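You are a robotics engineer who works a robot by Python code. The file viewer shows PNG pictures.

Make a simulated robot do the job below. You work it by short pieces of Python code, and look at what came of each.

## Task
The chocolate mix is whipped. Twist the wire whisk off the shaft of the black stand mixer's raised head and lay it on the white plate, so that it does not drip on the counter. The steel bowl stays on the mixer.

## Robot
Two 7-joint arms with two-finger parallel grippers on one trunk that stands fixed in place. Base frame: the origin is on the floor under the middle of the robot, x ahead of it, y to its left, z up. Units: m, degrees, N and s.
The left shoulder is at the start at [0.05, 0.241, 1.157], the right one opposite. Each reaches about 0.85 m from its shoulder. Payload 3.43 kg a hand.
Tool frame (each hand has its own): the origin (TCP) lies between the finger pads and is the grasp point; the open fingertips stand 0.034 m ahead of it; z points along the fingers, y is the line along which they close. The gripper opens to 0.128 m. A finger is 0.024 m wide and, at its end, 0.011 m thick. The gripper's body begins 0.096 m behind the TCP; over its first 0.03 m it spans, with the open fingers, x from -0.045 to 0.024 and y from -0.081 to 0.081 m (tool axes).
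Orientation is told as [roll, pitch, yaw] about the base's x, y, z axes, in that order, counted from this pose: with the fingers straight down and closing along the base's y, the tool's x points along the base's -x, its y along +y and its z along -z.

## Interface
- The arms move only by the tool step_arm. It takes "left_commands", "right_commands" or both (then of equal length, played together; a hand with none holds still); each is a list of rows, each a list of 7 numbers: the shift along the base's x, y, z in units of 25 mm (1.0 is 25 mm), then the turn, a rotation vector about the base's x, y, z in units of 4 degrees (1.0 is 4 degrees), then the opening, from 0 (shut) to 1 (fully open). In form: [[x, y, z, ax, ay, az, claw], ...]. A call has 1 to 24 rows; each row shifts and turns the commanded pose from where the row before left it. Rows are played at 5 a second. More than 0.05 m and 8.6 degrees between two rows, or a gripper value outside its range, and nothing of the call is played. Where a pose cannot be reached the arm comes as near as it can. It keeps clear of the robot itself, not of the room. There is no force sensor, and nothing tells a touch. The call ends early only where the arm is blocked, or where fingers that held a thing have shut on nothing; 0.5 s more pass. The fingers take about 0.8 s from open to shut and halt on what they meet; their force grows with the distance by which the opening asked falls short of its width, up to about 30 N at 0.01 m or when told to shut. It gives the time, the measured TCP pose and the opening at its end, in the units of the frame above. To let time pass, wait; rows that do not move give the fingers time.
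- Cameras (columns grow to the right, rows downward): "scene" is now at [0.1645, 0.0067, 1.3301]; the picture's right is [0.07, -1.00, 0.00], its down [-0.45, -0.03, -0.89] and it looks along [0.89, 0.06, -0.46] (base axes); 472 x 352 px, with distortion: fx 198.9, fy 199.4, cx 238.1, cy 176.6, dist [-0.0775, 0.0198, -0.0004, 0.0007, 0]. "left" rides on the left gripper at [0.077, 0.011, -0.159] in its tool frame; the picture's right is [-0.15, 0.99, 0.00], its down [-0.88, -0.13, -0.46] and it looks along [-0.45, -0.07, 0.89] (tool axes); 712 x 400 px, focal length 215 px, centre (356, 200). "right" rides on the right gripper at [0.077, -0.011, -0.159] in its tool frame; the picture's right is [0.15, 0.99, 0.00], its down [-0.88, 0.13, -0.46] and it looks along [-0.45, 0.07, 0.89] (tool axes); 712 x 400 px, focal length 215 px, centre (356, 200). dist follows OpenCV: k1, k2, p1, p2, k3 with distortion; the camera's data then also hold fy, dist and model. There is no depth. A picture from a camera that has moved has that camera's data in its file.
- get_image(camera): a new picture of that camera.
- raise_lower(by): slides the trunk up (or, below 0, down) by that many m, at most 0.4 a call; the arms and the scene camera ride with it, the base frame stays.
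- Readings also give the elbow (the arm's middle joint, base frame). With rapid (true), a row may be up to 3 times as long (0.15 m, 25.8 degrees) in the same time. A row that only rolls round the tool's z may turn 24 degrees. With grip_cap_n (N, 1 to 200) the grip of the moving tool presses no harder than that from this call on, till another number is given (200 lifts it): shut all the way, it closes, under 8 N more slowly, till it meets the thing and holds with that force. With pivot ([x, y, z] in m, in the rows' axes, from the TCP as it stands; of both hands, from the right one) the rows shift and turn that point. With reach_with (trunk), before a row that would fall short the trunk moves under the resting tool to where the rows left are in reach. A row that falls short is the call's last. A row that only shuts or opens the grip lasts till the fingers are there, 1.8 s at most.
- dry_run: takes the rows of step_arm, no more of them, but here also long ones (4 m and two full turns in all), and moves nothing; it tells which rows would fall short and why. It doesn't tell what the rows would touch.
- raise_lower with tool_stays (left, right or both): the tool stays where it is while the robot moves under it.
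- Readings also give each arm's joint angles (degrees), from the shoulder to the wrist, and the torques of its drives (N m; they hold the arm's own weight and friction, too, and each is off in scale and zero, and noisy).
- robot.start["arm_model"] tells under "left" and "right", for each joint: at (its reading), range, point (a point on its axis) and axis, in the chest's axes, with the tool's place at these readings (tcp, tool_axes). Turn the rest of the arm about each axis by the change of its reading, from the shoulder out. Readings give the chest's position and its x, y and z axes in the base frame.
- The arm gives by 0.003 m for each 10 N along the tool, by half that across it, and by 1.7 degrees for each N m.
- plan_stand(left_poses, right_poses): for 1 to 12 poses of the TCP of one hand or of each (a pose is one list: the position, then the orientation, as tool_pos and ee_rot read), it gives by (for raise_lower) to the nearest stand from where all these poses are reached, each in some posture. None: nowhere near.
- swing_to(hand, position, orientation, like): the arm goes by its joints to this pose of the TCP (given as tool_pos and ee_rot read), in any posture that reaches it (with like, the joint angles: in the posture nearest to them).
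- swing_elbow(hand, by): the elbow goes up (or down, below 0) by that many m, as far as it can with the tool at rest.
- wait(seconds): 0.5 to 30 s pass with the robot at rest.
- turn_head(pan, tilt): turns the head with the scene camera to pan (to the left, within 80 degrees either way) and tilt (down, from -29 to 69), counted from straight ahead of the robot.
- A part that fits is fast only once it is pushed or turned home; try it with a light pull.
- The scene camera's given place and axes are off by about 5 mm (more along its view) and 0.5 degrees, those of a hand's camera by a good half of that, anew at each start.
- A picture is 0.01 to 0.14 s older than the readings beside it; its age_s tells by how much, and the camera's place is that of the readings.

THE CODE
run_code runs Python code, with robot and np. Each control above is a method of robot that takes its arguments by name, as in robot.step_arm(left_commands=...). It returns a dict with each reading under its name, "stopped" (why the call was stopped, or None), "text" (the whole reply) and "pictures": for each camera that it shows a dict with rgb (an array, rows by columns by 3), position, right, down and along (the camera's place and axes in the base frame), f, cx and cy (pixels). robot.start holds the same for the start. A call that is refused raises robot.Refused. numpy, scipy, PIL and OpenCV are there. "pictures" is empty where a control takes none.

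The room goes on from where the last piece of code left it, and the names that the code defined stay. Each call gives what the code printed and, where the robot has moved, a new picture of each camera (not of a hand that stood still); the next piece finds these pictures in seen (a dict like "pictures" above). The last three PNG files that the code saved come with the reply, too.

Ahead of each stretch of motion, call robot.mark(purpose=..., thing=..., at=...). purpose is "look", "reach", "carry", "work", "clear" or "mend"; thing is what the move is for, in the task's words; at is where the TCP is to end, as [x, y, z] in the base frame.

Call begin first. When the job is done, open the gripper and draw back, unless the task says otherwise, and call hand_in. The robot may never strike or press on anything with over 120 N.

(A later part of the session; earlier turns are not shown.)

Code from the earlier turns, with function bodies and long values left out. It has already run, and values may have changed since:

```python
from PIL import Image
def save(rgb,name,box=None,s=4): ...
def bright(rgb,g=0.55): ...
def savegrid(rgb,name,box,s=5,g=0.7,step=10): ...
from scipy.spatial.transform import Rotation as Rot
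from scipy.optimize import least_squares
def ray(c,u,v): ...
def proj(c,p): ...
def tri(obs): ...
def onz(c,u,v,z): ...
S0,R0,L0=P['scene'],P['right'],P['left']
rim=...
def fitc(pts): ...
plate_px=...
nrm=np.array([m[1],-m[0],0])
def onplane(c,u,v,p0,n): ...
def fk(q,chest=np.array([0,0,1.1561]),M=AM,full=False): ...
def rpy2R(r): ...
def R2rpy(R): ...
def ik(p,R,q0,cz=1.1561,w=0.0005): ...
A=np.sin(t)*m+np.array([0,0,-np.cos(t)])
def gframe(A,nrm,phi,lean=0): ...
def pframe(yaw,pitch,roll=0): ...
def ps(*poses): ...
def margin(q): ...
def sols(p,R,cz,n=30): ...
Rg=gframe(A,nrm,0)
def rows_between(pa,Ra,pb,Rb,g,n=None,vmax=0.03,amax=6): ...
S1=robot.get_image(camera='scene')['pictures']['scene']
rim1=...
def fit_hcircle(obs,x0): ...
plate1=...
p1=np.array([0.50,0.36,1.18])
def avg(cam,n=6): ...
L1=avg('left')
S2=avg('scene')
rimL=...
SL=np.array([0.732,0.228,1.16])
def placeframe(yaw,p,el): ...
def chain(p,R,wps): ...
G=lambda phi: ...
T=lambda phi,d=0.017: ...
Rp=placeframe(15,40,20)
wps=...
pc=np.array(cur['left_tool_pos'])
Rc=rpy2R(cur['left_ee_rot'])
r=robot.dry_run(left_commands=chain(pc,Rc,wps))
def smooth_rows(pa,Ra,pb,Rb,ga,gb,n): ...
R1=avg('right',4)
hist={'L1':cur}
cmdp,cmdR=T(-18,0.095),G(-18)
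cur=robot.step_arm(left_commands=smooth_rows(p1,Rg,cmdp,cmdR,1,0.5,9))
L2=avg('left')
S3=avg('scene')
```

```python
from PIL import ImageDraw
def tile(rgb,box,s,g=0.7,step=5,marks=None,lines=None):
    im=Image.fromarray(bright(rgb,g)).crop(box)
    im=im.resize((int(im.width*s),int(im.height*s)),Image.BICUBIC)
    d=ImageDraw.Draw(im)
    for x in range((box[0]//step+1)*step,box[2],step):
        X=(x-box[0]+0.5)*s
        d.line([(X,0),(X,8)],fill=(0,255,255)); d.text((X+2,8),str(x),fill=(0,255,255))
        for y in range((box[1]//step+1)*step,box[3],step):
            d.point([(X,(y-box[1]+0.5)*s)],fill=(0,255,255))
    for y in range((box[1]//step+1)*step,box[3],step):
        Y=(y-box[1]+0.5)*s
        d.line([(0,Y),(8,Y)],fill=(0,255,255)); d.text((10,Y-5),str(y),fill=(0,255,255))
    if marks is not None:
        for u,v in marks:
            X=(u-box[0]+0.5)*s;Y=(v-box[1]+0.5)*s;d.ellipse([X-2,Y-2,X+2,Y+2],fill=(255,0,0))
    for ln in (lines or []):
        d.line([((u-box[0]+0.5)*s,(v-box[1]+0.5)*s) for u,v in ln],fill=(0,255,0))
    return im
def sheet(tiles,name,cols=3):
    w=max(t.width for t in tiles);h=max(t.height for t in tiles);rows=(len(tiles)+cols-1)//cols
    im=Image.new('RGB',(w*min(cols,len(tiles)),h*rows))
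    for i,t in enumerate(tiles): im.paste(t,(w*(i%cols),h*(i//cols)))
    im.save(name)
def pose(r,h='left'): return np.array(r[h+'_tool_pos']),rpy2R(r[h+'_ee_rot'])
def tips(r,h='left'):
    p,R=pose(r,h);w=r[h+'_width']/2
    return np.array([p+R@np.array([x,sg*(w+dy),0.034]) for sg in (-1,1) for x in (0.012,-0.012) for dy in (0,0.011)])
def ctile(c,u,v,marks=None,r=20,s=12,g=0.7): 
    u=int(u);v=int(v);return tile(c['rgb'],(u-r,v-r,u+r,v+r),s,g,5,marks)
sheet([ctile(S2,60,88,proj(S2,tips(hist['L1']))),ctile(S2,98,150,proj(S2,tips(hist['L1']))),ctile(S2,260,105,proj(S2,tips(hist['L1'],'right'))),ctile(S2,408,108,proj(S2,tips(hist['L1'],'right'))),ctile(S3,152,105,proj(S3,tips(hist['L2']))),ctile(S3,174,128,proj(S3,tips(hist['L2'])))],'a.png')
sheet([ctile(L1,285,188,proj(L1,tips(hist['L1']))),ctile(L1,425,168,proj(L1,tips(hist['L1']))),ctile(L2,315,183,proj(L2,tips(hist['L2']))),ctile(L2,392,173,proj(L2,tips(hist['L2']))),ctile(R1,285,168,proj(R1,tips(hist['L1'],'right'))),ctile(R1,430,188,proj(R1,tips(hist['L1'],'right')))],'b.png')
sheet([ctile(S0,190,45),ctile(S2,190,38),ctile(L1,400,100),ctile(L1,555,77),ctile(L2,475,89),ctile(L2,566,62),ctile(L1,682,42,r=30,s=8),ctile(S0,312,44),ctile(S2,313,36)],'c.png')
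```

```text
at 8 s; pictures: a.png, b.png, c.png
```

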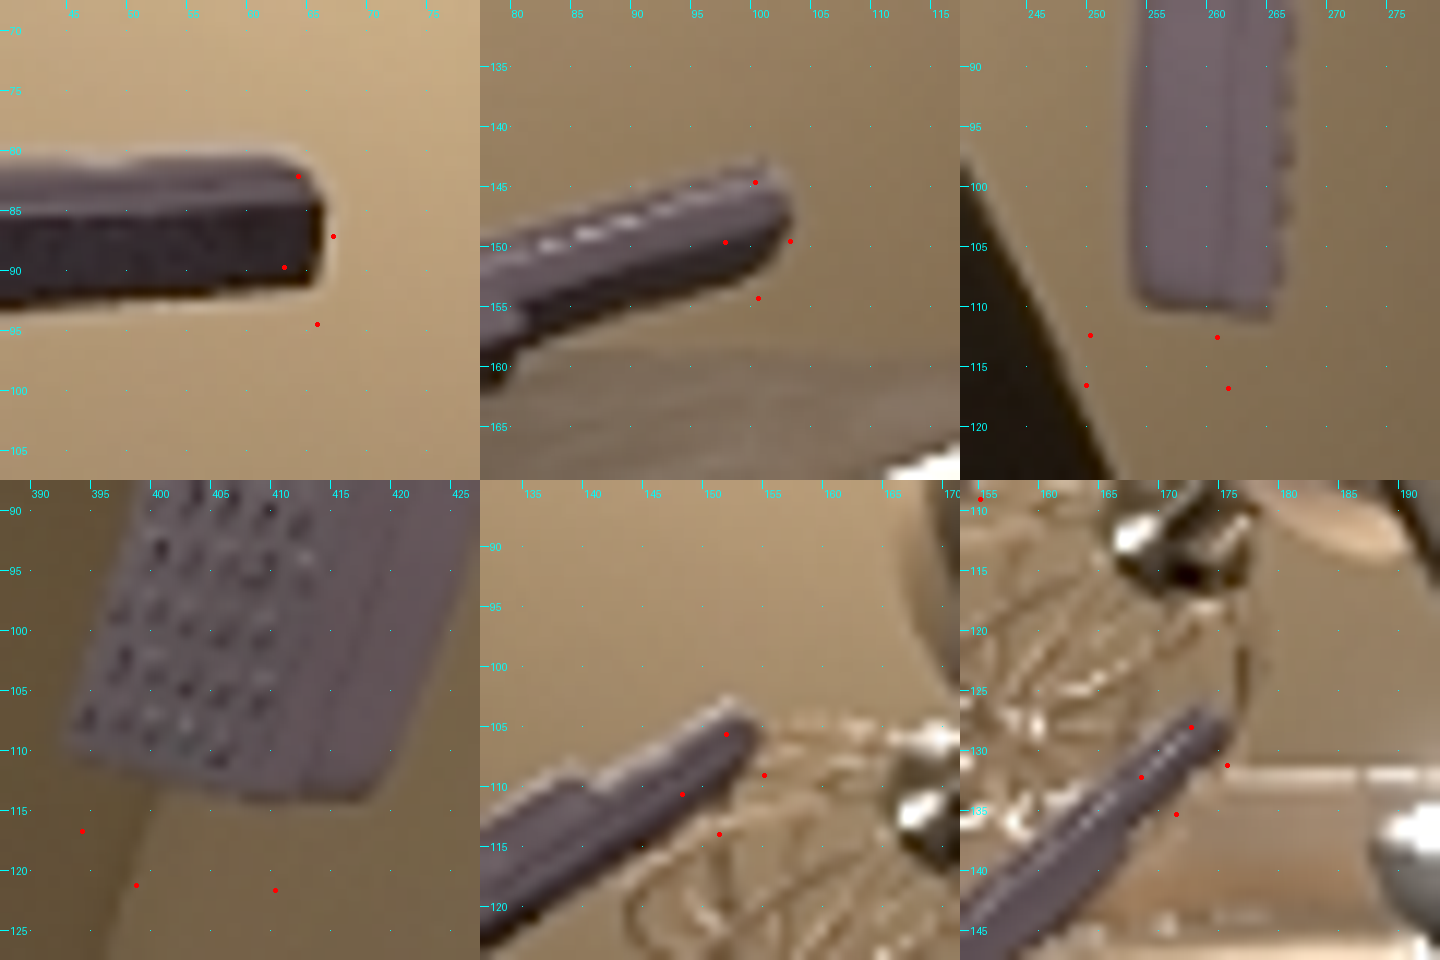

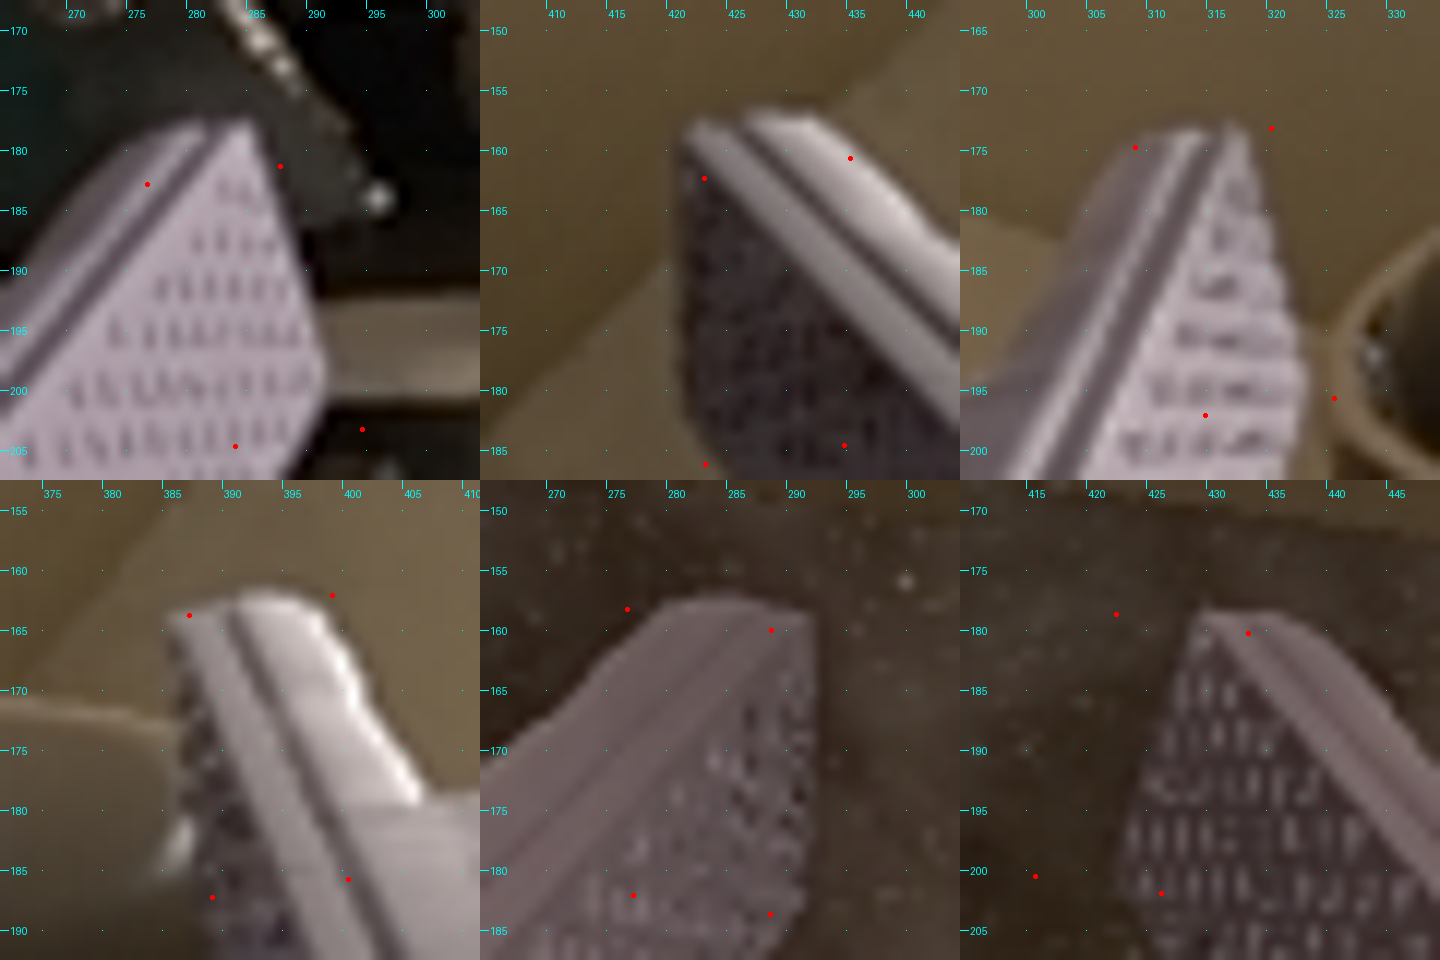

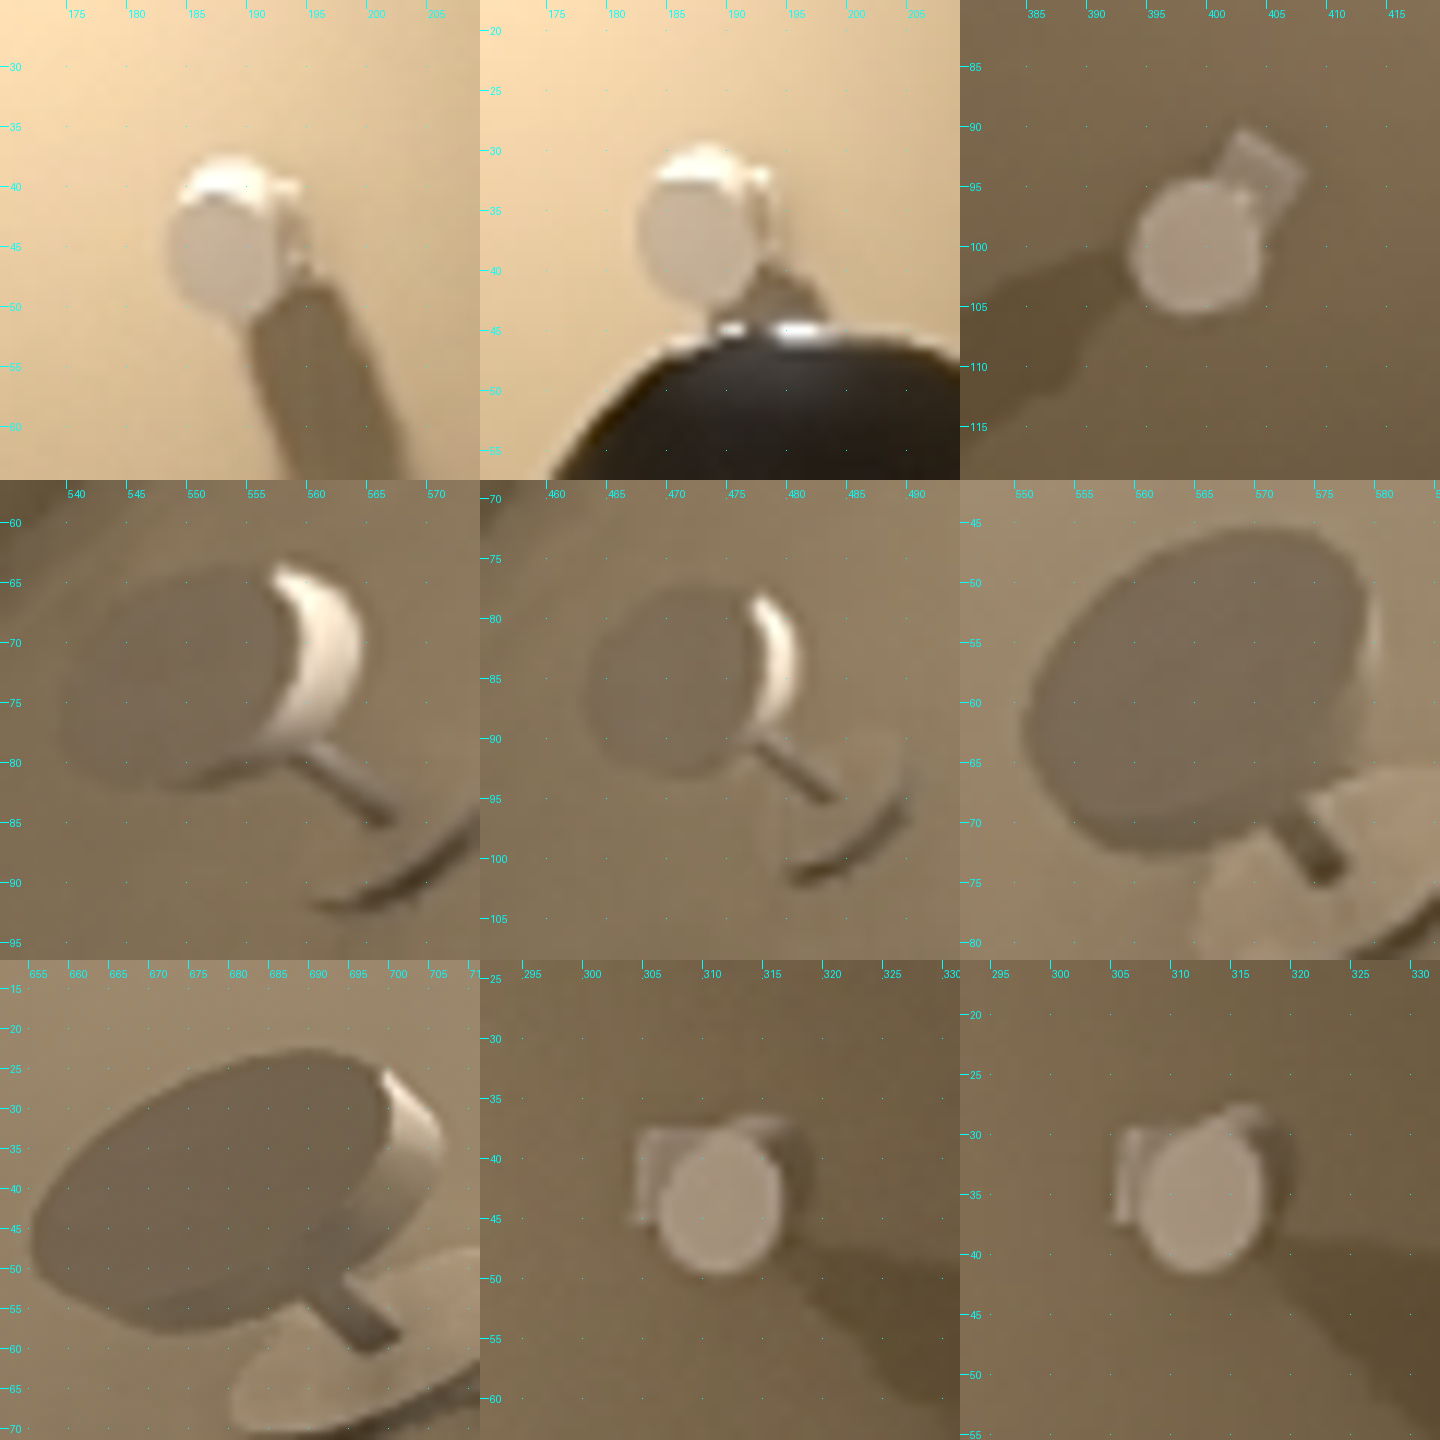

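```python
def camR(c): return np.c_[c['right'],c['down'],c['along']]
for nm,c,r in (('L0',L0,robot.start),('L1',L1,hist['L1']),('L2',L2,hist['L2'])):
    p,R=pose(r);print(nm,R.T@(c['position']-p),(R.T@camR(c)).T.round(3).tolist())
    pf,Rf=fk(np.array(r['left_joint angles']),np.array(r['chest position']));print('  fk',pf,R2rpy(Rf),p,r['left_ee_rot'],Rf.T@(c['position']-pf))
for i in range(3):
    r=robot.get_image(camera='left');print(r['text'][:400],r['pictures']['left']['position'])
```

```text
L0 [ 0.0741  0.0118 -0.1585] [[-0.145, 0.989, -0.0], [-0.88, -0.129, -0.456], [-0.452, -0.066, 0.89]]
  fk [0.2793 0.2482 1.3298] [-0.0128  0.0667  0.0607] [0.2775 0.2473 1.3302] [0.0, 0.0, -0.1] [ 0.0761  0.0111 -0.1588]
L1 [ 0.0794  0.0113 -0.1576] [[-0.145, 0.989, -0.002], [-0.881, -0.13, -0.454], [-0.45, -0.065, 0.891]]
  fk [0.4997 0.3596 1.1798] [  90.0421  -35.1703 -118.193 ] [0.5005 0.36   1.18  ] [90.0, -35.2, -118.2] [ 0.0799  0.012  -0.157 ]
L2 [ 0.0769  0.0125 -0.1586] [[-0.146, 0.989, 0.003], [-0.88, -0.129, -0.458], [-0.452, -0.069, 0.889]]
  fk [0.6442 0.2541 1.1364] [ 107.8599  -35.0394 -117.9565] [0.6452 0.2548 1.1364] [108.0, -35.1, -117.8] [ 0.0774  0.0122 -0.1581]
taken [0.5277 0.3637 1.0618]
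taken [0.5277 0.3637 1.0618]
taken [0.5277 0.3637 1.0618]
at 8 s; pictures: none, as the robot has not moved
```

```python
tile(L2['rgb'],(315,135,410,230),13,0.45,5).save('a.png')
L0b,R0b=L0,R0
sheet([ctile(S0,284,232),ctile(S2,286,213),ctile(R0,333,212),ctile(R1,332,225),ctile(L1,186,190),ctile(S0,438,273),ctile(S2,452,251),ctile(R0,206,152),ctile(R1,187,161)],'b.png')
sheet([ctile(S0,323,192),ctile(S2,327,175),ctile(L1,244,179),ctile(S0,390,227),ctile(S2,398,208),ctile(L2,118,322),ctile(L1,214,230),ctile(L0,184,262),ctile(L0,153,225)],'c.png')
```

```text
at 8 s; pictures: a.png, b.png, c.png
```

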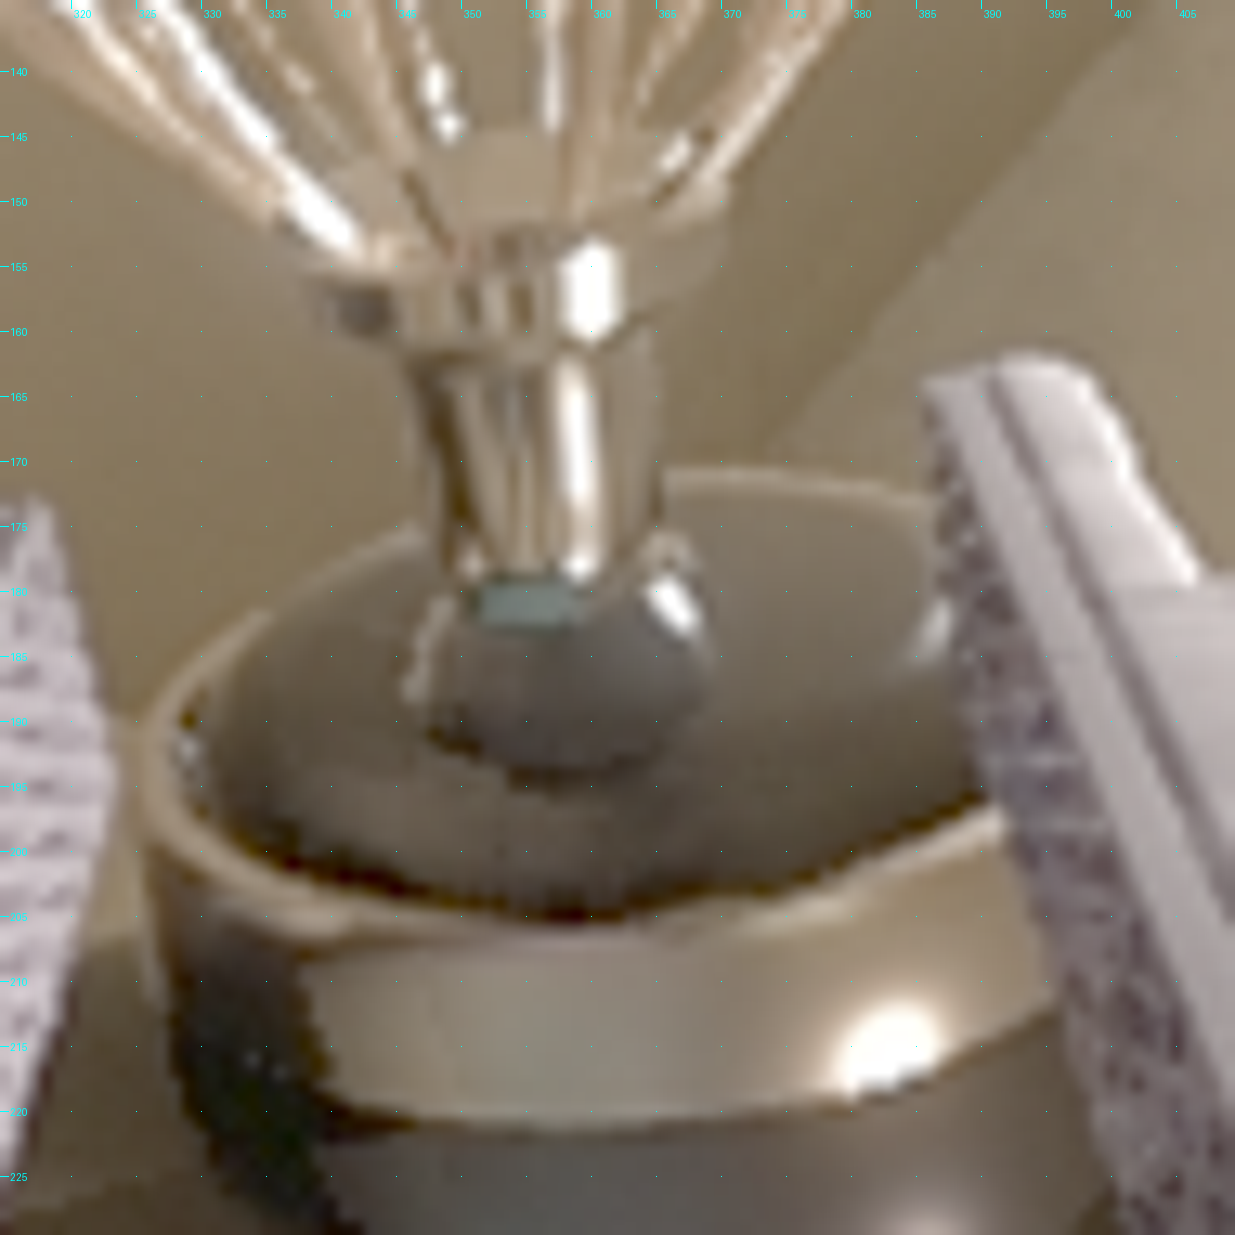

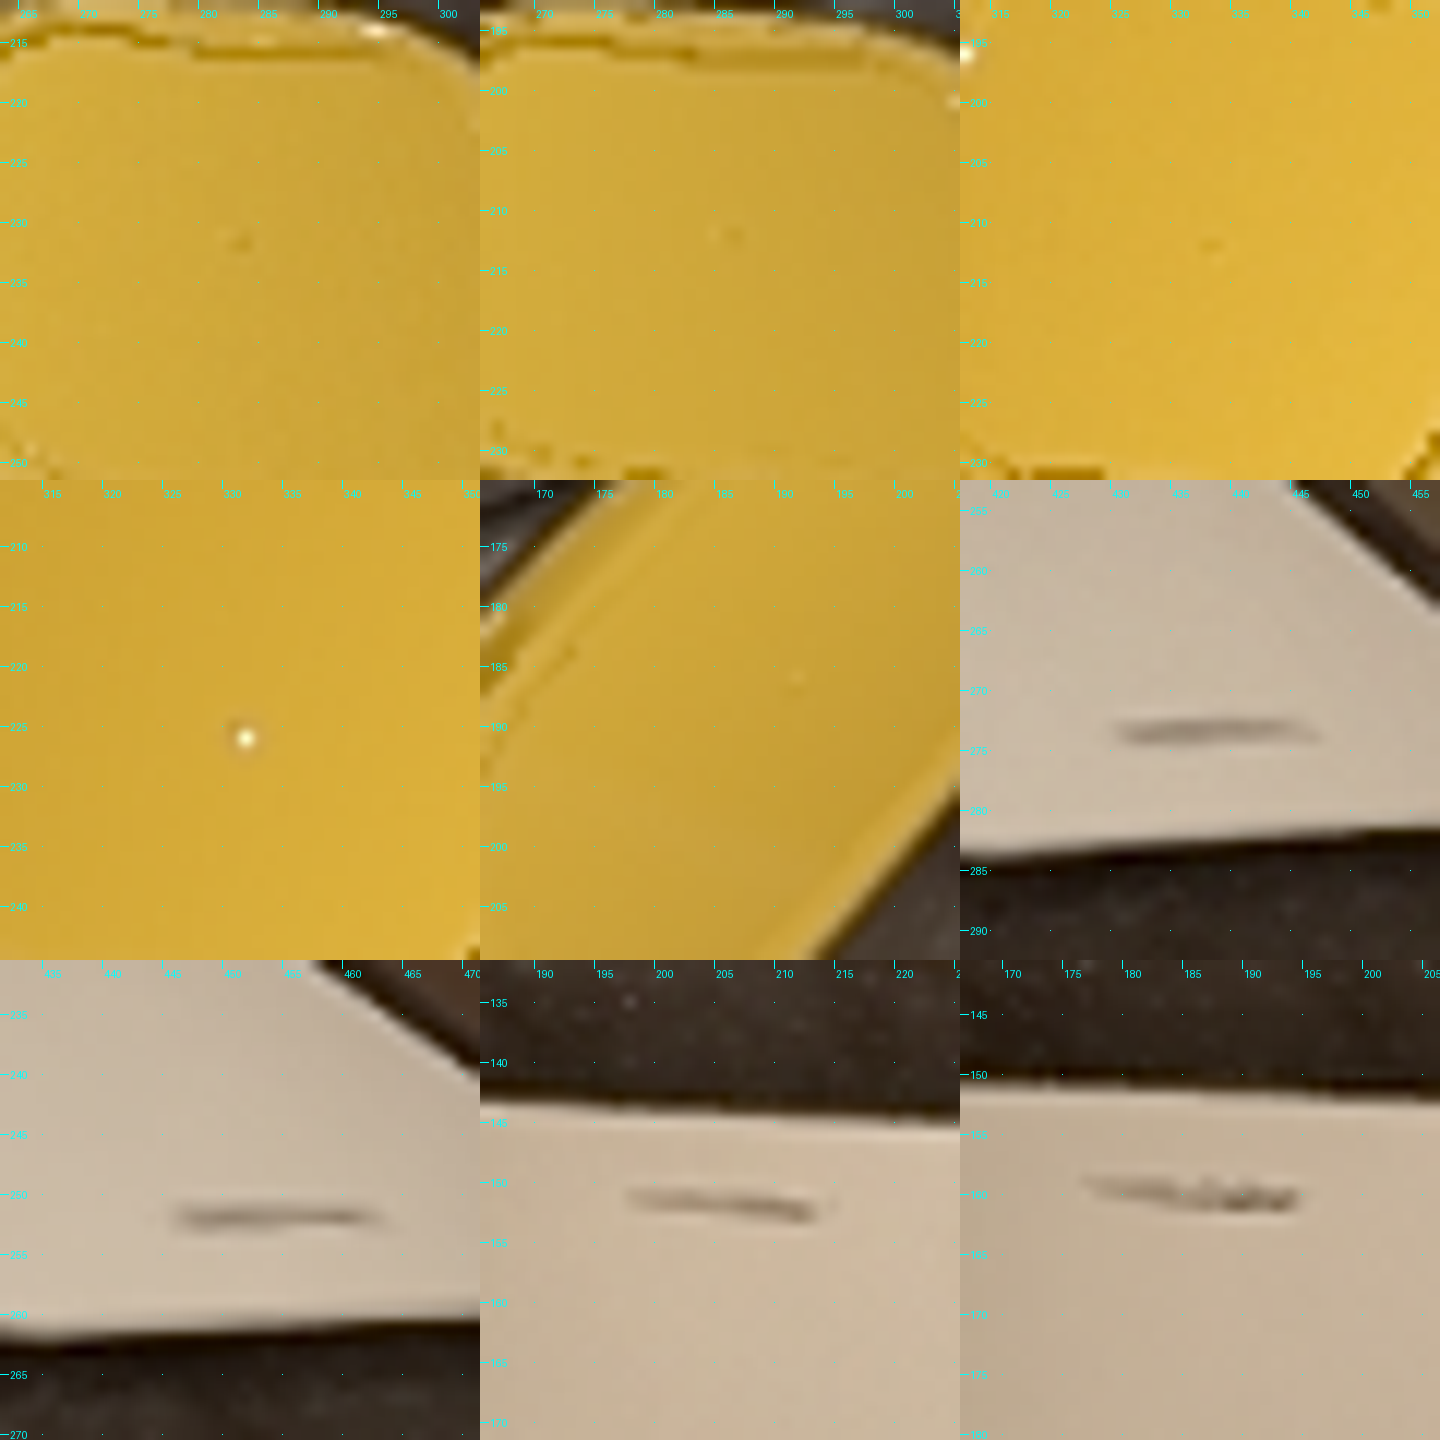

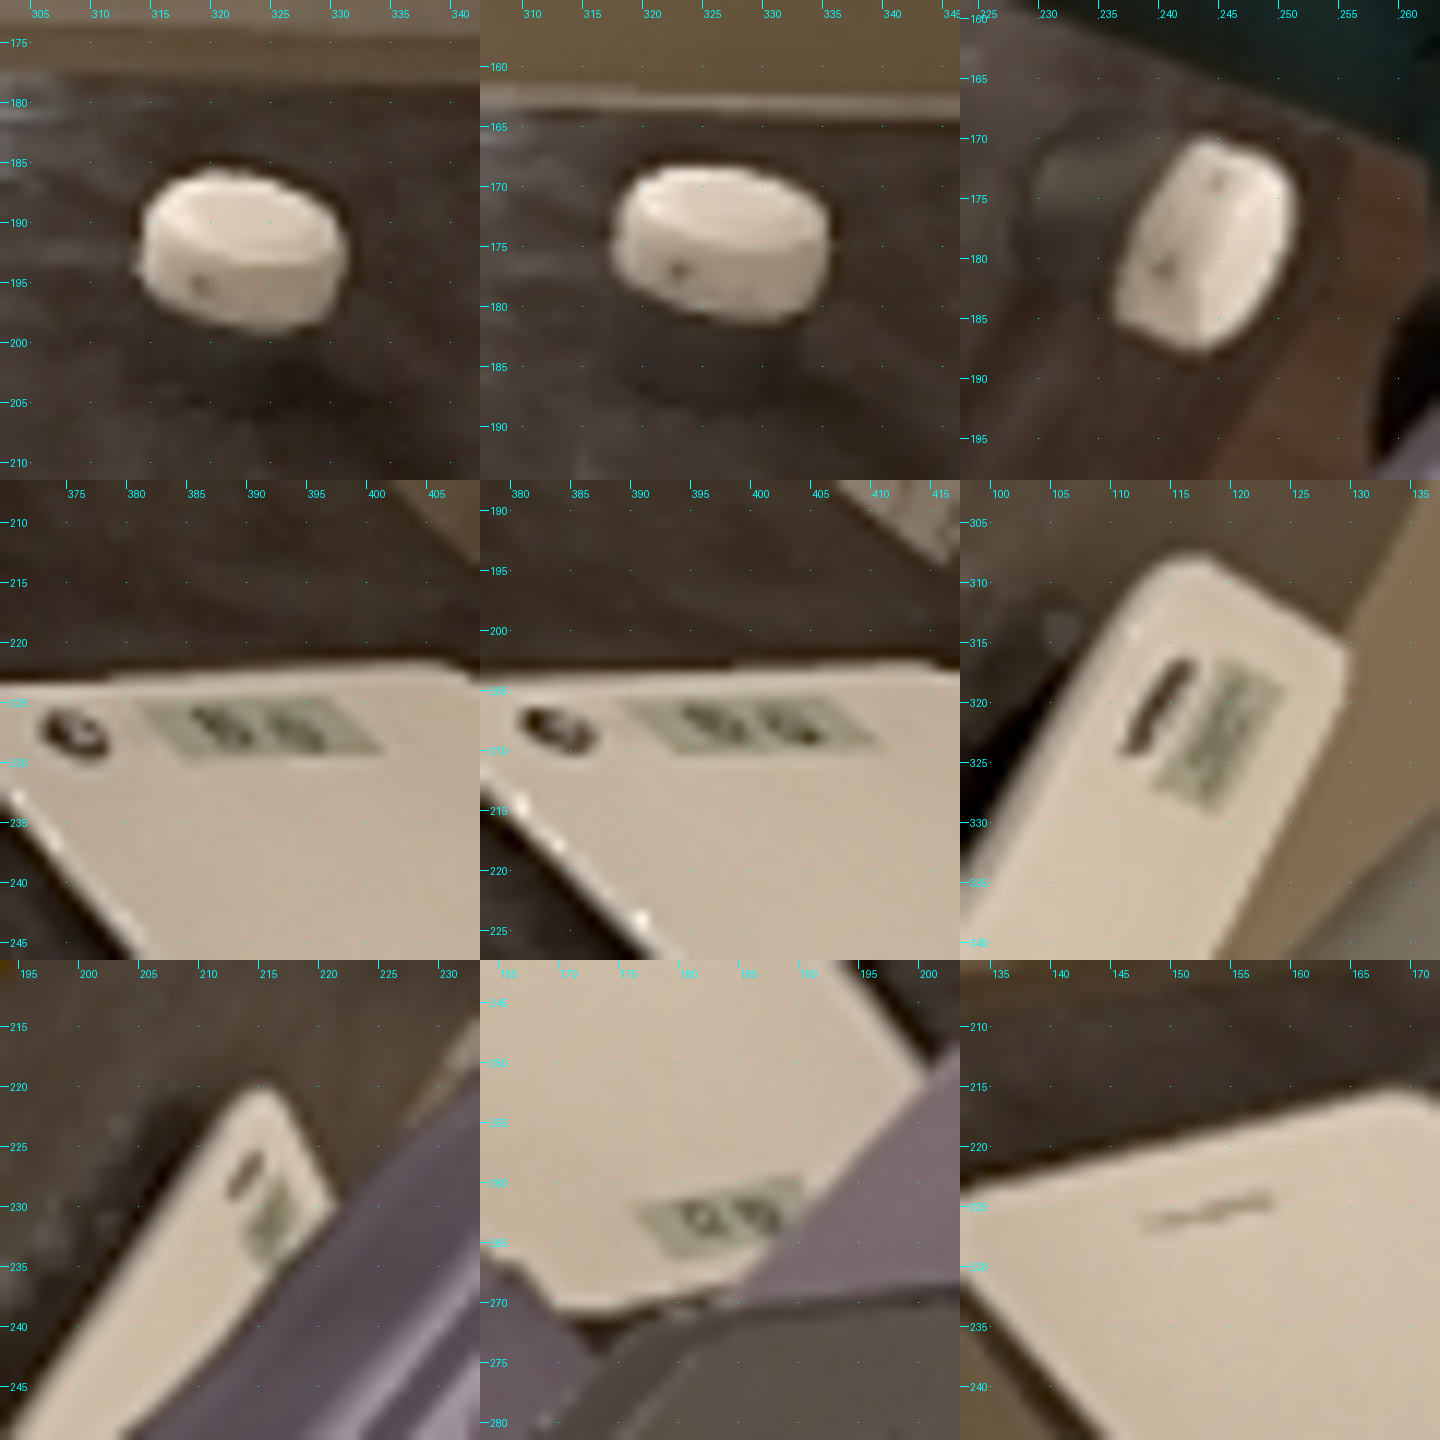

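```python
def orth(M):
    U,_,V=np.linalg.svd(M);return U@V
MOUNT={'left':(np.array([0.077,0.0113,-0.1588]),orth(np.array([[-0.1455,0.989,0],[-0.88,-0.129,-0.456],[-0.451,-0.0665,0.89]]).T)),
       'right':(np.array([0.077,-0.0113,-0.1588]),orth(np.array([[0.1455,0.989,0],[-0.88,0.129,-0.456],[-0.451,0.0665,0.89]]).T))}
views={ 'S0':('scene',S0,np.array([0.1644,0.0066,1.3299]),orth(camR(S0))),
        'S2':('scene',S2,np.array([0.1644,0.0066,1.2506]),orth(camR(S0))),
        'L0':('left',L0,np.array([0.2784,0.2473,1.3302]),rpy2R([0,0,0])),
        'L1':('left',L1,np.array([0.5001,0.3599,1.18]),rpy2R([90,-35.15,-118.15])),
        'L2':('left',L2,np.array([0.6446,0.2548,1.1363]),rpy2R([107.95,-35.05,-117.9])),
        'R0':('right',R0,np.array([0.3672,-0.0658,1.33]),rpy2R([0.03,0,0.03])),
        'R1':('right',R1,np.array([0.3672,-0.0658,1.2505]),rpy2R([0.03,0,0.03]))}
pts={'lid':{'S0':(283.6,231.7),'S2':(286.5,212),'R0':(333.5,212),'R1':(332,226),'L1':(191.8,186.3)},
 'logo':{'S0':(438.7,273.5),'S2':(454.7,252.5),'R0':(205.7,151.8),'R1':(185.7,160.1),'L0':(153.2,225.5)},
 'timer':{'S0':(319.2,195.2),'S2':(323.2,177),'L1':(240.5,180.9)},
 'btn':{'S0':(375.8,227.8),'S2':(384,208.3),'L2':(114,320.4),'L1':(213.9,227.5)},
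 'lcd':{'S0':(391,227.1),'S2':(400,208),'L2':(119,323),'L1':(216.2,231.7),'L0':(185.2,262.7)},
 'lamp2':{'S0':(311.5,43.7),'S2':(312.5,35.7),'L1':(399.2,100)},
 'lamp1':{'S0':(188.3,45.7),'S2':(187.6,37.5)},
 'c1':{'L1':(549.7,73),'L2':(470.8,85.3)},'c2':{'L1':(678,39),'L2':(565,58.8)},'c3':{'L1':(699,58.5),'L2':(576.2,73.7)},
 'lever':{'S0':(213.5,161.5),'S2':(210,128.3),'L1':(294,210.5)},
 'cord':{'S0':(225.5,221.5),'S2':(224.7,200),'R0':(390.5,223.5),'L0':(324.5,245)}}
padobs=[('left',0.064,[(285.2,177.7),(291.8,199.5),(421.2,158.5),(421,181.5)]),('left',0.0318,[(318,173),(323.3,194.5),(385.5,163.7),(387.5,186)]),('right',0.064,[(292.3,158.8),(291.8,182),(429.3,178.3),(422.3,199.8)])]
toolobs=[('S2','L1',[0,0.0695,0.033],(64.6,85.7)),('S2','L1',[0,-0.0695,0.033],(101,147.7)),('S2','L2',[0,0.0372,0.033],(151.8,107.2)),('S2','L2',[0,-0.0372,0.033],(172.8,129.9)),
 ('S2','R1',[0.0117,0.064,0.034],(265.7,111.2)),('S2','R1',[0.0117,-0.064,0.034],(408,113.8)),('S2','R1',[-0.0117,-0.064,0.034],(392.7,110))]
# points on the whisk axis: name -> obs
axobs={'collar':{'S0':(175.3,138.7),'S2':(171.5,111.6),'L1':(340.7,127.2),'L2':(353.8,153)},
       'tip':{'S0':(161.5,151),'S2':(157.5,127.5),'L1':(334.3,64),'L2':(342.3,48)}}
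# silhouettes: (radius name, view, px)
sil=[('sl','L2',(345.6,163)),('sl','L2',(347.8,175)),('sl','L2',(365.3,162)),('sl','L2',(365.9,173)),('sl','L1',(336.4,135)),('sl','L1',(337.2,142)),('sl','L1',(348.2,136)),
 ('cage','L2',(290.2,87)),('cage','L2',(398.5,80)),('cage','L1',(304.7,88)),('cage','L1',(367.3,87)),('boss','L2',(345.3,187.5)),('boss','L2',(369.3,185))]
circ={'rim':{'S0':rim,'S2':rim1,'L1':rimL},'plate':{'S0':plate_px,'S2':plate1},
 'pl1':{'L2':[(325.2,195),(329,186.5),(335,181.3),(345,175.5),(370,170.3),(384,172.2),(342,207),(358,206.8),(375,205.3),(390,199.3)],'L1':[(326.2,156),(335,161.5),(345,161.3),(358,159.7),(370,156.7),(378,150),(370,144.5),(358,142.7),(332,149.5)]},
 'pl2':{'L2':[(345,221.1),(358,221.5),(370,220.8),(380,219.2),(390,215.2),(395,212)],'L1':[(335,170.6),(345,170.8),(358,169.8),(368,167),(376,164)]}}
vn=list(views);pn=list(pts)
def build():
    global vn,pn,idx,x0
    vn=list(views);pn=list(pts);idx={};x0=[]
    def add(n,v): idx[n]=slice(len(x0),len(x0)+len(v));x0.extend(v)
    for c in ('scene','left','right'): add(c,[0]*6)
    for v in vn: add(v,[0]*6)
    for n in pn: add(n,tri([(views[v][1],*uv) for v,uv in pts[n].items()])[0])
    add('C',[0.738,0.24,1.153]);add('ang',[62,55]);add('tiplen',[0.1]);add('sl',[0.011]);add('cage',[0.055]);add('boss',[0.015])
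    add('rim',[0.77,0.26,1.055,0.112]);add('plate',[0.85,0.53,0.89,0.1]);add('plan',[0.725,0.215,1.195,0.049,0.018])
    x0=np.array(x0,float)
def vpose(x,v):
    k,c,p,R=views[v];d=x[idx[v]]
    return p+d[:3],Rot.from_rotvec(d[3:]).as_matrix()@R
def mkcam(x,k,c,p,R):
    d=x[idx[k]]
    if k!='scene': p,R=p+R@MOUNT[k][0],R@MOUNT[k][1]
    p=p+R@d[:3];R=R@Rot.from_rotvec(d[3:]).as_matrix()
    o=dict(c);o.update(position=p,right=R[:,0],down=R[:,1],along=R[:,2]);return o
def vcam(x,v): return mkcam(x,views[v][0],views[v][1],*vpose(x,v))
def axis(x):
    a,t=np.radians(x[idx['ang']]);return np.array([np.sin(t)*np.cos(a),np.sin(t)*np.sin(a),-np.cos(t)])
TH=np.linspace(0,2*np.pi,361)
def circle(c,n,r):
    u=np.cross(n,[1,0,0.]);u/=np.linalg.norm(u);v=np.cross(n,u)
    return c+r*(np.outer(np.cos(TH),u)+np.outer(np.sin(TH),v))
def cres(cam,P3,px):
    uv=proj(cam,P3);px=np.array(px,float);mid=(uv[1:]+uv[:-1])/2
    i=np.argmin(((mid[None]-px[:,None])**2).sum(2),1);tg=uv[i+1]-uv[i];tg/=np.linalg.norm(tg,axis=1)[:,None];d=px-uv[i]
    return tg[:,0]*d[:,1]-tg[:,1]*d[:,0]
def resid(x,verbose=False):
    out=[]
    def put(n,r,s):
        out.append(np.atleast_1d(r)/s)
        if verbose: print(n,np.round(np.atleast_1d(r)/s,1))
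    put('scene',x[idx['scene']],np.array([.005,.005,.008,.009,.009,.009]))
    for k in ('left','right'): put(k,x[idx[k]],np.array([.003,.003,.004,.006,.006,.006]))
    for v in vn: put(v,x[idx[v]],np.array([.0006]*3+[.002]*3))
    cams={v:vcam(x,v) for v in vn}
    for n in pn: put(n,np.concatenate([proj(cams[v],x[idx[n]])[0]-uv for v,uv in pts[n].items()]),1.2 if n in('lever','cord') else 0.5)
    for k,w,o in padobs:
        c=mkcam(x,k,L0,np.zeros(3),np.eye(3));put('pad',(proj(c,[[a*0.0115,b*w,0.034] for b in(-1,1) for a in(1,-1)])-o).ravel(),0.6)
    for v,tv,q,uv in toolobs:
        p,R=vpose(x,tv);put('tool',proj(cams[v],p+R@q)[0]-uv,0.8)
    C=x[idx['C']];Ax=axis(x)
    for n,s in (('collar',0),('tip',x[idx['tiplen']][0])): put(n,np.concatenate([proj(cams[v],C+s*Ax)[0]-uv for v,uv in axobs[n].items()]),0.5 if n=='collar' else 0.9)
    rr=[]
    for n,v,uv in sil:
        o,d=ray(cams[v],*uv);nn=np.cross(d,Ax);rr.append((abs((C-o)@nn)/np.linalg.norm(nn)-x[idx[n]][0])*215/np.linalg.norm(C-o))
    put('sil',np.array(rr),0.5)
    for n in ('rim','plate'):
        q=x[idx[n]]
        for v,px in circ[n].items(): put(n+v,cres(cams[v],circle(q[:3],np.array([0,0,1.]),q[3]),px),0.6)
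    q=x[idx['plan']]
    for n,s in (('pl1',0),('pl2',q[4])):
        for v,px in circ[n].items(): put(n+v,cres(cams[v],circle(q[:3]-s*Ax,Ax,q[3]),px),0.5)
    a=np.radians(x[idx['ang']][0]);nn=np.array([np.sin(a),-np.cos(a),0])
    put('plane',[(q[:3]-x[idx['rim']][:3])@nn,(x[idx['cord']]-x[idx['rim']][:3])@nn],np.array([0.002,0.004]))
    return np.concatenate(out)
def solve(verbose=True):
    global X,SD
    build();s=least_squares(resid,x0,x_scale='jac',loss='soft_l1',f_scale=2,max_nfev=40);X=s.x
    SD=np.sqrt(np.diag(np.linalg.pinv(s.jac.T@s.jac)))
    if verbose: resid(X,True)
    for n in idx:
        if n not in vn: print(n,X[idx[n]],SD[idx[n]])
solve()
```

```text
scene [-0.4  0.   0.7 -1.6 -0.7  0.6]
left [ 0.7 -0.1  0.2 -0.8  0.3 -0.1]
right [-1.3 -0.1  0.8 -0.4  0.  -0.2]
S0 [ 0.4 -0.1  0.   0.2  0.3 -0.1]
S2 [-0.4  0.1 -0.1 -0.   0.   0.2]
L0 [ 0.   0.   0.1 -0.3 -0.2 -0.1]
L1 [ 0.7 -0.1 -0.3 -0.7 -0.3 -0. ]
L2 [-0.9  0.1 -0.3  0.2  0.5  0. ]
R0 [ 0.1  0.1  0.2 -0.  -0.3  0.1]
R1 [-0.  -0.2  0.2 -0.1  0.2 -0. ]
lid [ 0.1 -0.6 -0.1  0.2  0.9  0.2 -0.8 -0.5 -0.1 -0. ]
logo [-0.1  0.2  0.3 -0.2 -0.5 -0.   0.6  0.2  0.1  0. ]
timer [-0.1  0.2  0.   0.2  0.3 -0. ]
btn [-0.1 -0.2  0.1 -0.1 -0.2  0.   0.1  0. ]
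lcd [-0.2  0.1 -0.  -0.3 -0.   0.2 -0.3 -0.4 -0.5  0.1]
lamp2 [-0.1  0.7  0.2 -0.5  0.2 -0. ]
lamp1 [-0.1  0.   0.1 -0. ]
c1 [ 0.   0.1 -0.  -0.1]
c2 [ 0.1  0.8 -0.1 -1. ]
c3 [-0.  -0.2  0.   0.2]
lever [-0.6 -0.1  0.6  0.4  0.2  0.1]
cord [ 0.7 -0.2  0.6  0.9 -0.2  1.1  1.1  0.4]
pad [-0.1 -0.2  0.2 -1.1 -0.8  0.3 -0.2  0.4]
pad [ 0.4 -0.   0.2  0.3  0.1 -0.2 -0.   0.3]
pad [-0.2 -0.1  0.1  0.2 -0.1 -0.1 -0.1 -0.2]
tool [-0.7 -0.3]
tool [-0.2 -0.5]
tool [ 0.3 -0.1]
tool [ 0.1 -0.8]
tool [ 0.  -0.4]
tool [0.2 0.9]
tool [-0.4 -0. ]
collar [ 0.6  0.   0.6 -0.1  1.5  0.  -0.  -0.4]
tip [-1.3  0.6 -1.6  0.4 -2.7  0.4 -1.6  0.4]
sil [-0.5 -1.4  1.4  0.4  0.3  1.  -1.2  1.1 -1.1 -1.5  1.5  1.3 -1.3]
rimS0 [ 0.3  0.7  0.   0.3  0.7  0.7 -0.   1.1  1.   0.3 -0.5]
rimS2 [-0.5 -0.   0.   0.  -0.  -0.  -0.3  0.3  0.3  0.3  0.6]
rimL1 [-0.1 -0.   0.5  0.8  0.  -0.3 -0.2 -0.8 -1.   0.4  0.8  0.3  0.2 -1.2
 -0.6]
plateS0 [-0.4 -0.3  0.3  0.2  0.3 -0.2 -0.3  0.1  0.3  0.4  0.  -0.5]
plateS2 [-0.2 -0.2  0.3  0.4  0.1  0.1  0.1  0.1  0.6  0.6 -0.1 -0.3]
pl1L2 [-0.4 -2.6 -1.8  0.6  2.4  0.3  2.3 -0.9 -0.  -2.2]
pl1L1 [ 0.2  1.8  0.6  0.4  1.2 -0.2  0.1  2.9  1.2]
pl2L2 [ 1.9 -0.4 -0.5  0.4 -0.2 -0.8]
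pl2L1 [ 0.9 -0.7 -0.3 -0.6  1.2]
plane [ 0.6 -1.5]
scene [-0.0019  0.0001  0.0058 -0.0147 -0.0067  0.005 ] [0.0013 0.0011 0.001  0.0026 0.0028 0.0022]
left [ 0.0022 -0.0002  0.0008 -0.0048  0.0019 -0.0005] [0.0005 0.0006 0.0007 0.0025 0.0019 0.002 ]
right [-0.004  -0.0004  0.0033 -0.0026  0.     -0.0014] [0.0008 0.0007 0.0008 0.0031 0.0033 0.0032]
lid [ 0.6641 -0.1     0.8665] [0.0018 0.0015 0.0019]
logo [ 0.5133 -0.483   0.8762] [0.003  0.0051 0.0045]
timer [ 0.822  -0.2507  0.9088] [0.0034 0.0027 0.0024]
btn [ 0.6788 -0.4032  0.8807] [0.0021 0.003  0.0023]
lcd [ 0.684 -0.457  0.88 ] [0.0022 0.0034 0.0024]
lamp2 [ 2.6421 -0.5804  1.6071] [0.0379 0.0141 0.008 ]
lamp1 [2.652  0.7409 1.6099] [0.2307 0.0682 0.0307]
c1 [2.2097 0.2967 2.2837] [0.0506 0.0058 0.0329]
c2 [1.7555 0.6588 2.2861] [0.0248 0.0054 0.0213]
c3 [1.7832 0.6643 2.4663] [0.0272 0.0058 0.0262]
lever [0.6038 0.1039 1.1357] [0.0026 0.0021 0.0017]
cord [0.6659 0.0878 0.898 ] [0.0052 0.0024 0.0057]
C [0.7281 0.2397 1.1523] [0.0013 0.0009 0.0007]
ang [64.5426 56.0481] [0.5397 0.2792]
tiplen [0.0992] [0.0009]
sl [0.0113] [0.0003]
cage [0.0523] [0.0005]
boss [0.015] [0.0006]
rim [0.7562 0.2632 1.0557 0.1076] [0.0016 0.0012 0.0008 0.0008]
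plate [0.8561 0.5407 0.8797 0.1015] [0.015  0.0116 0.0088 0.0025]
plan [0.727  0.199  1.1922 0.0529 0.02  ] [0.0015 0.0014 0.0009 0.0006 0.0005]
at 8 s; pictures: none, as the robot has not moved
```

```python
C=X[idx['C']].copy();A=axis(X);a=np.radians(X[idx['ang']][0]);nrm=np.array([np.sin(a),-np.cos(a),0])
c2=vcam(X,'L2');c1=vcam(X,'L1');cs=vcam(X,'S2')
print('planetary rel',gframe(A,nrm,0).T@(X[idx['plan']][:3]-C))
def oncyl(c,u,v,r):
    o,d=ray(c,u,v);op=(o-C)-((o-C)@A)*A;dp=d-(d@A)*A
    t=np.roots([dp@dp,2*op@dp,op@op-r*r]).min();return (o+t*d-C)@A
print('collar bottom',oncyl(c2,354,153.7,0.0195),'collar top',oncyl(c2,354.5,162,0.0195),'sleeve top',oncyl(c2,356,179,0.011),'shaft top',oncyl(c2,356,183,0.0065),'boss top',oncyl(c2,357.5,193.5,0.015))
mod=[(0.004,0.0195),(-0.004,0.0195),(-0.027,0.011),(-0.036,0.015),(0.068,0.0523)]
t1=tile(L2['rgb'],(280,30,410,210),6,0.6,10,lines=[proj(c2,circle(C+s*A,A,r)) for s,r in mod]+[proj(c2,[C-0.05*A,C+0.105*A])])
t2=tile(S2['rgb'],(138,90,188,145),14,0.7,5,lines=[proj(cs,circle(C+s*A,A,r)) for s,r in mod]+[proj(cs,[C-0.05*A,C+0.105*A])])
sheet([t1,t2],'a.png')
```

```text
planetary rel [-0.0532  0.0122  0.0164]
collar bottom 0.004771160307299449 collar top -0.00435449877795007 sleeve top -0.027938776037429704 shaft top -0.03511717987304901 boss top -0.04496941805443092
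at 8 s; pictures: a.png
```

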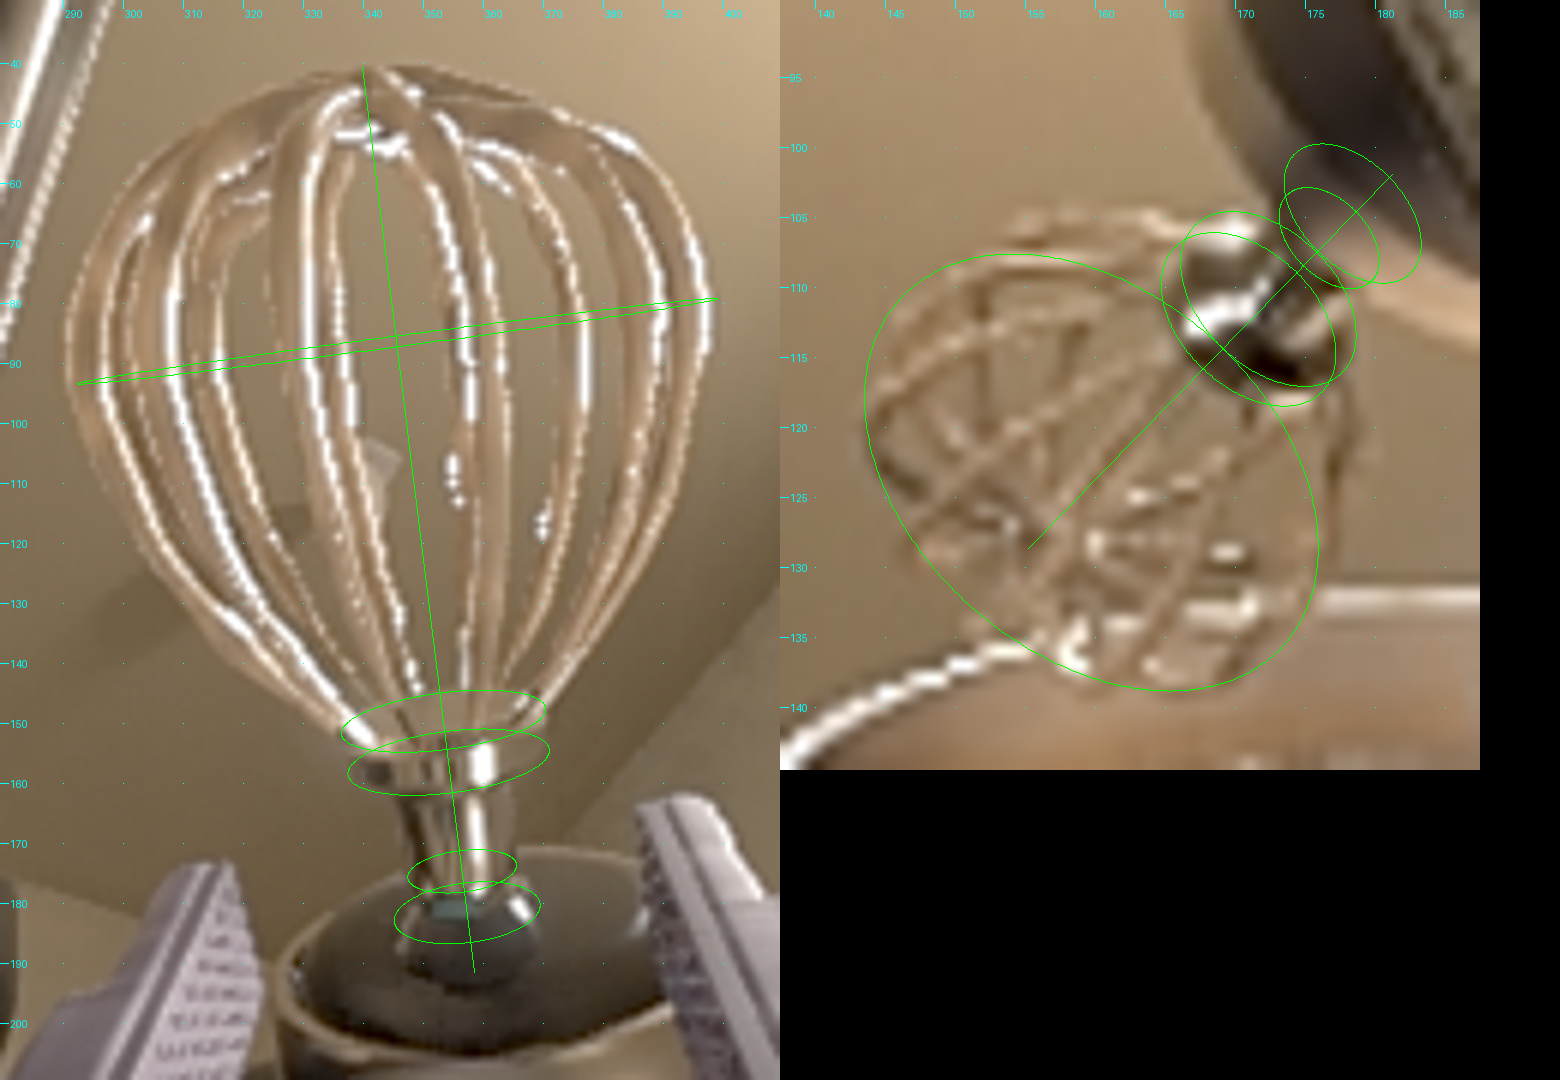

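```python
SL=C-0.019*A
G=lambda phi:gframe(A,nrm,phi)
T=lambda phi,d=0.018:SL-d*G(phi)[:,2]
print(SL,A,T(-18),R2rpy(G(-18)))
# clearance of the gripper body to the bowl rim
rimP=circle(X[idx['rim']][:3],np.array([0,0,1.]),X[idx['rim']][3]+0.003)
def boxdist(P3,p,R,lo_,hi_):
    q=(P3-p)@R;return np.linalg.norm(np.maximum(np.maximum(np.array(lo_)-q,q-np.array(hi_)),0),axis=1).min()
for phi in (-30,-25,-18,-10):
    print(phi,boxdist(rimP,T(phi),G(phi),[-0.045,-0.081,-0.126],[0.024,0.081,-0.096]),boxdist(rimP,T(phi),G(phi),[0,-0.04,-0.2],[0.1,0.04,-0.14]))
PL=X[idx['plate']][:3].copy();sh=np.array([0.05,0.241,0]);yaw=np.degrees(np.arctan2(PL[1]-sh[1],PL[0]-sh[0]));print(yaw)
fw=np.array([np.cos(np.radians(yaw)),np.sin(np.radians(yaw)),0])
pc,Rc=pose(cur)
for roll in (90,80,70,60):
    Rp=pframe(yaw,42,roll);g=sh+0.793*fw+[0,0,0.897]
    wps=[(T(-18),G(-18),0.5,1),(T(8),G(8),0.5,2),(T(33),G(33),0.5,2),(T(33)+0.03*A,G(33),0.5,1),([0.75,0.32,1.17],G(0),0.5,2),([0.76,0.47,1.12],pframe(10,15,0),0.5,3),([0.77,0.51,1.02],pframe(yaw,35,roll*0.8),0.5,3),(g-0.018*Rp[:,2],Rp,0.5,2)]
    print(roll,Rp[2].round(2),robot.dry_run(left_commands=chain(pc,Rc,wps))['text'])
```

```text
[0.7214 0.2255 1.1629] [ 0.3566  0.749  -0.5585] [0.7046 0.23   1.1583] [ 108.      -33.9519 -115.4574]
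-30 0.01255977999047264 0.039749791173666144
-25 0.01704312275599096 0.04218381075757244
-18 0.023958960453022957 0.04653888364918446
-10 0.0329761467046924 0.05343337696680747
20.391566194748815
90 [ 0.74  0.   -0.67] every row is in reach
80 [ 0.73  0.13 -0.67] every row is in reach
70 [ 0.7   0.25 -0.67] every row is in reach
60 [ 0.64  0.37 -0.67] every row is in reach
at 8 s; pictures: scene
```

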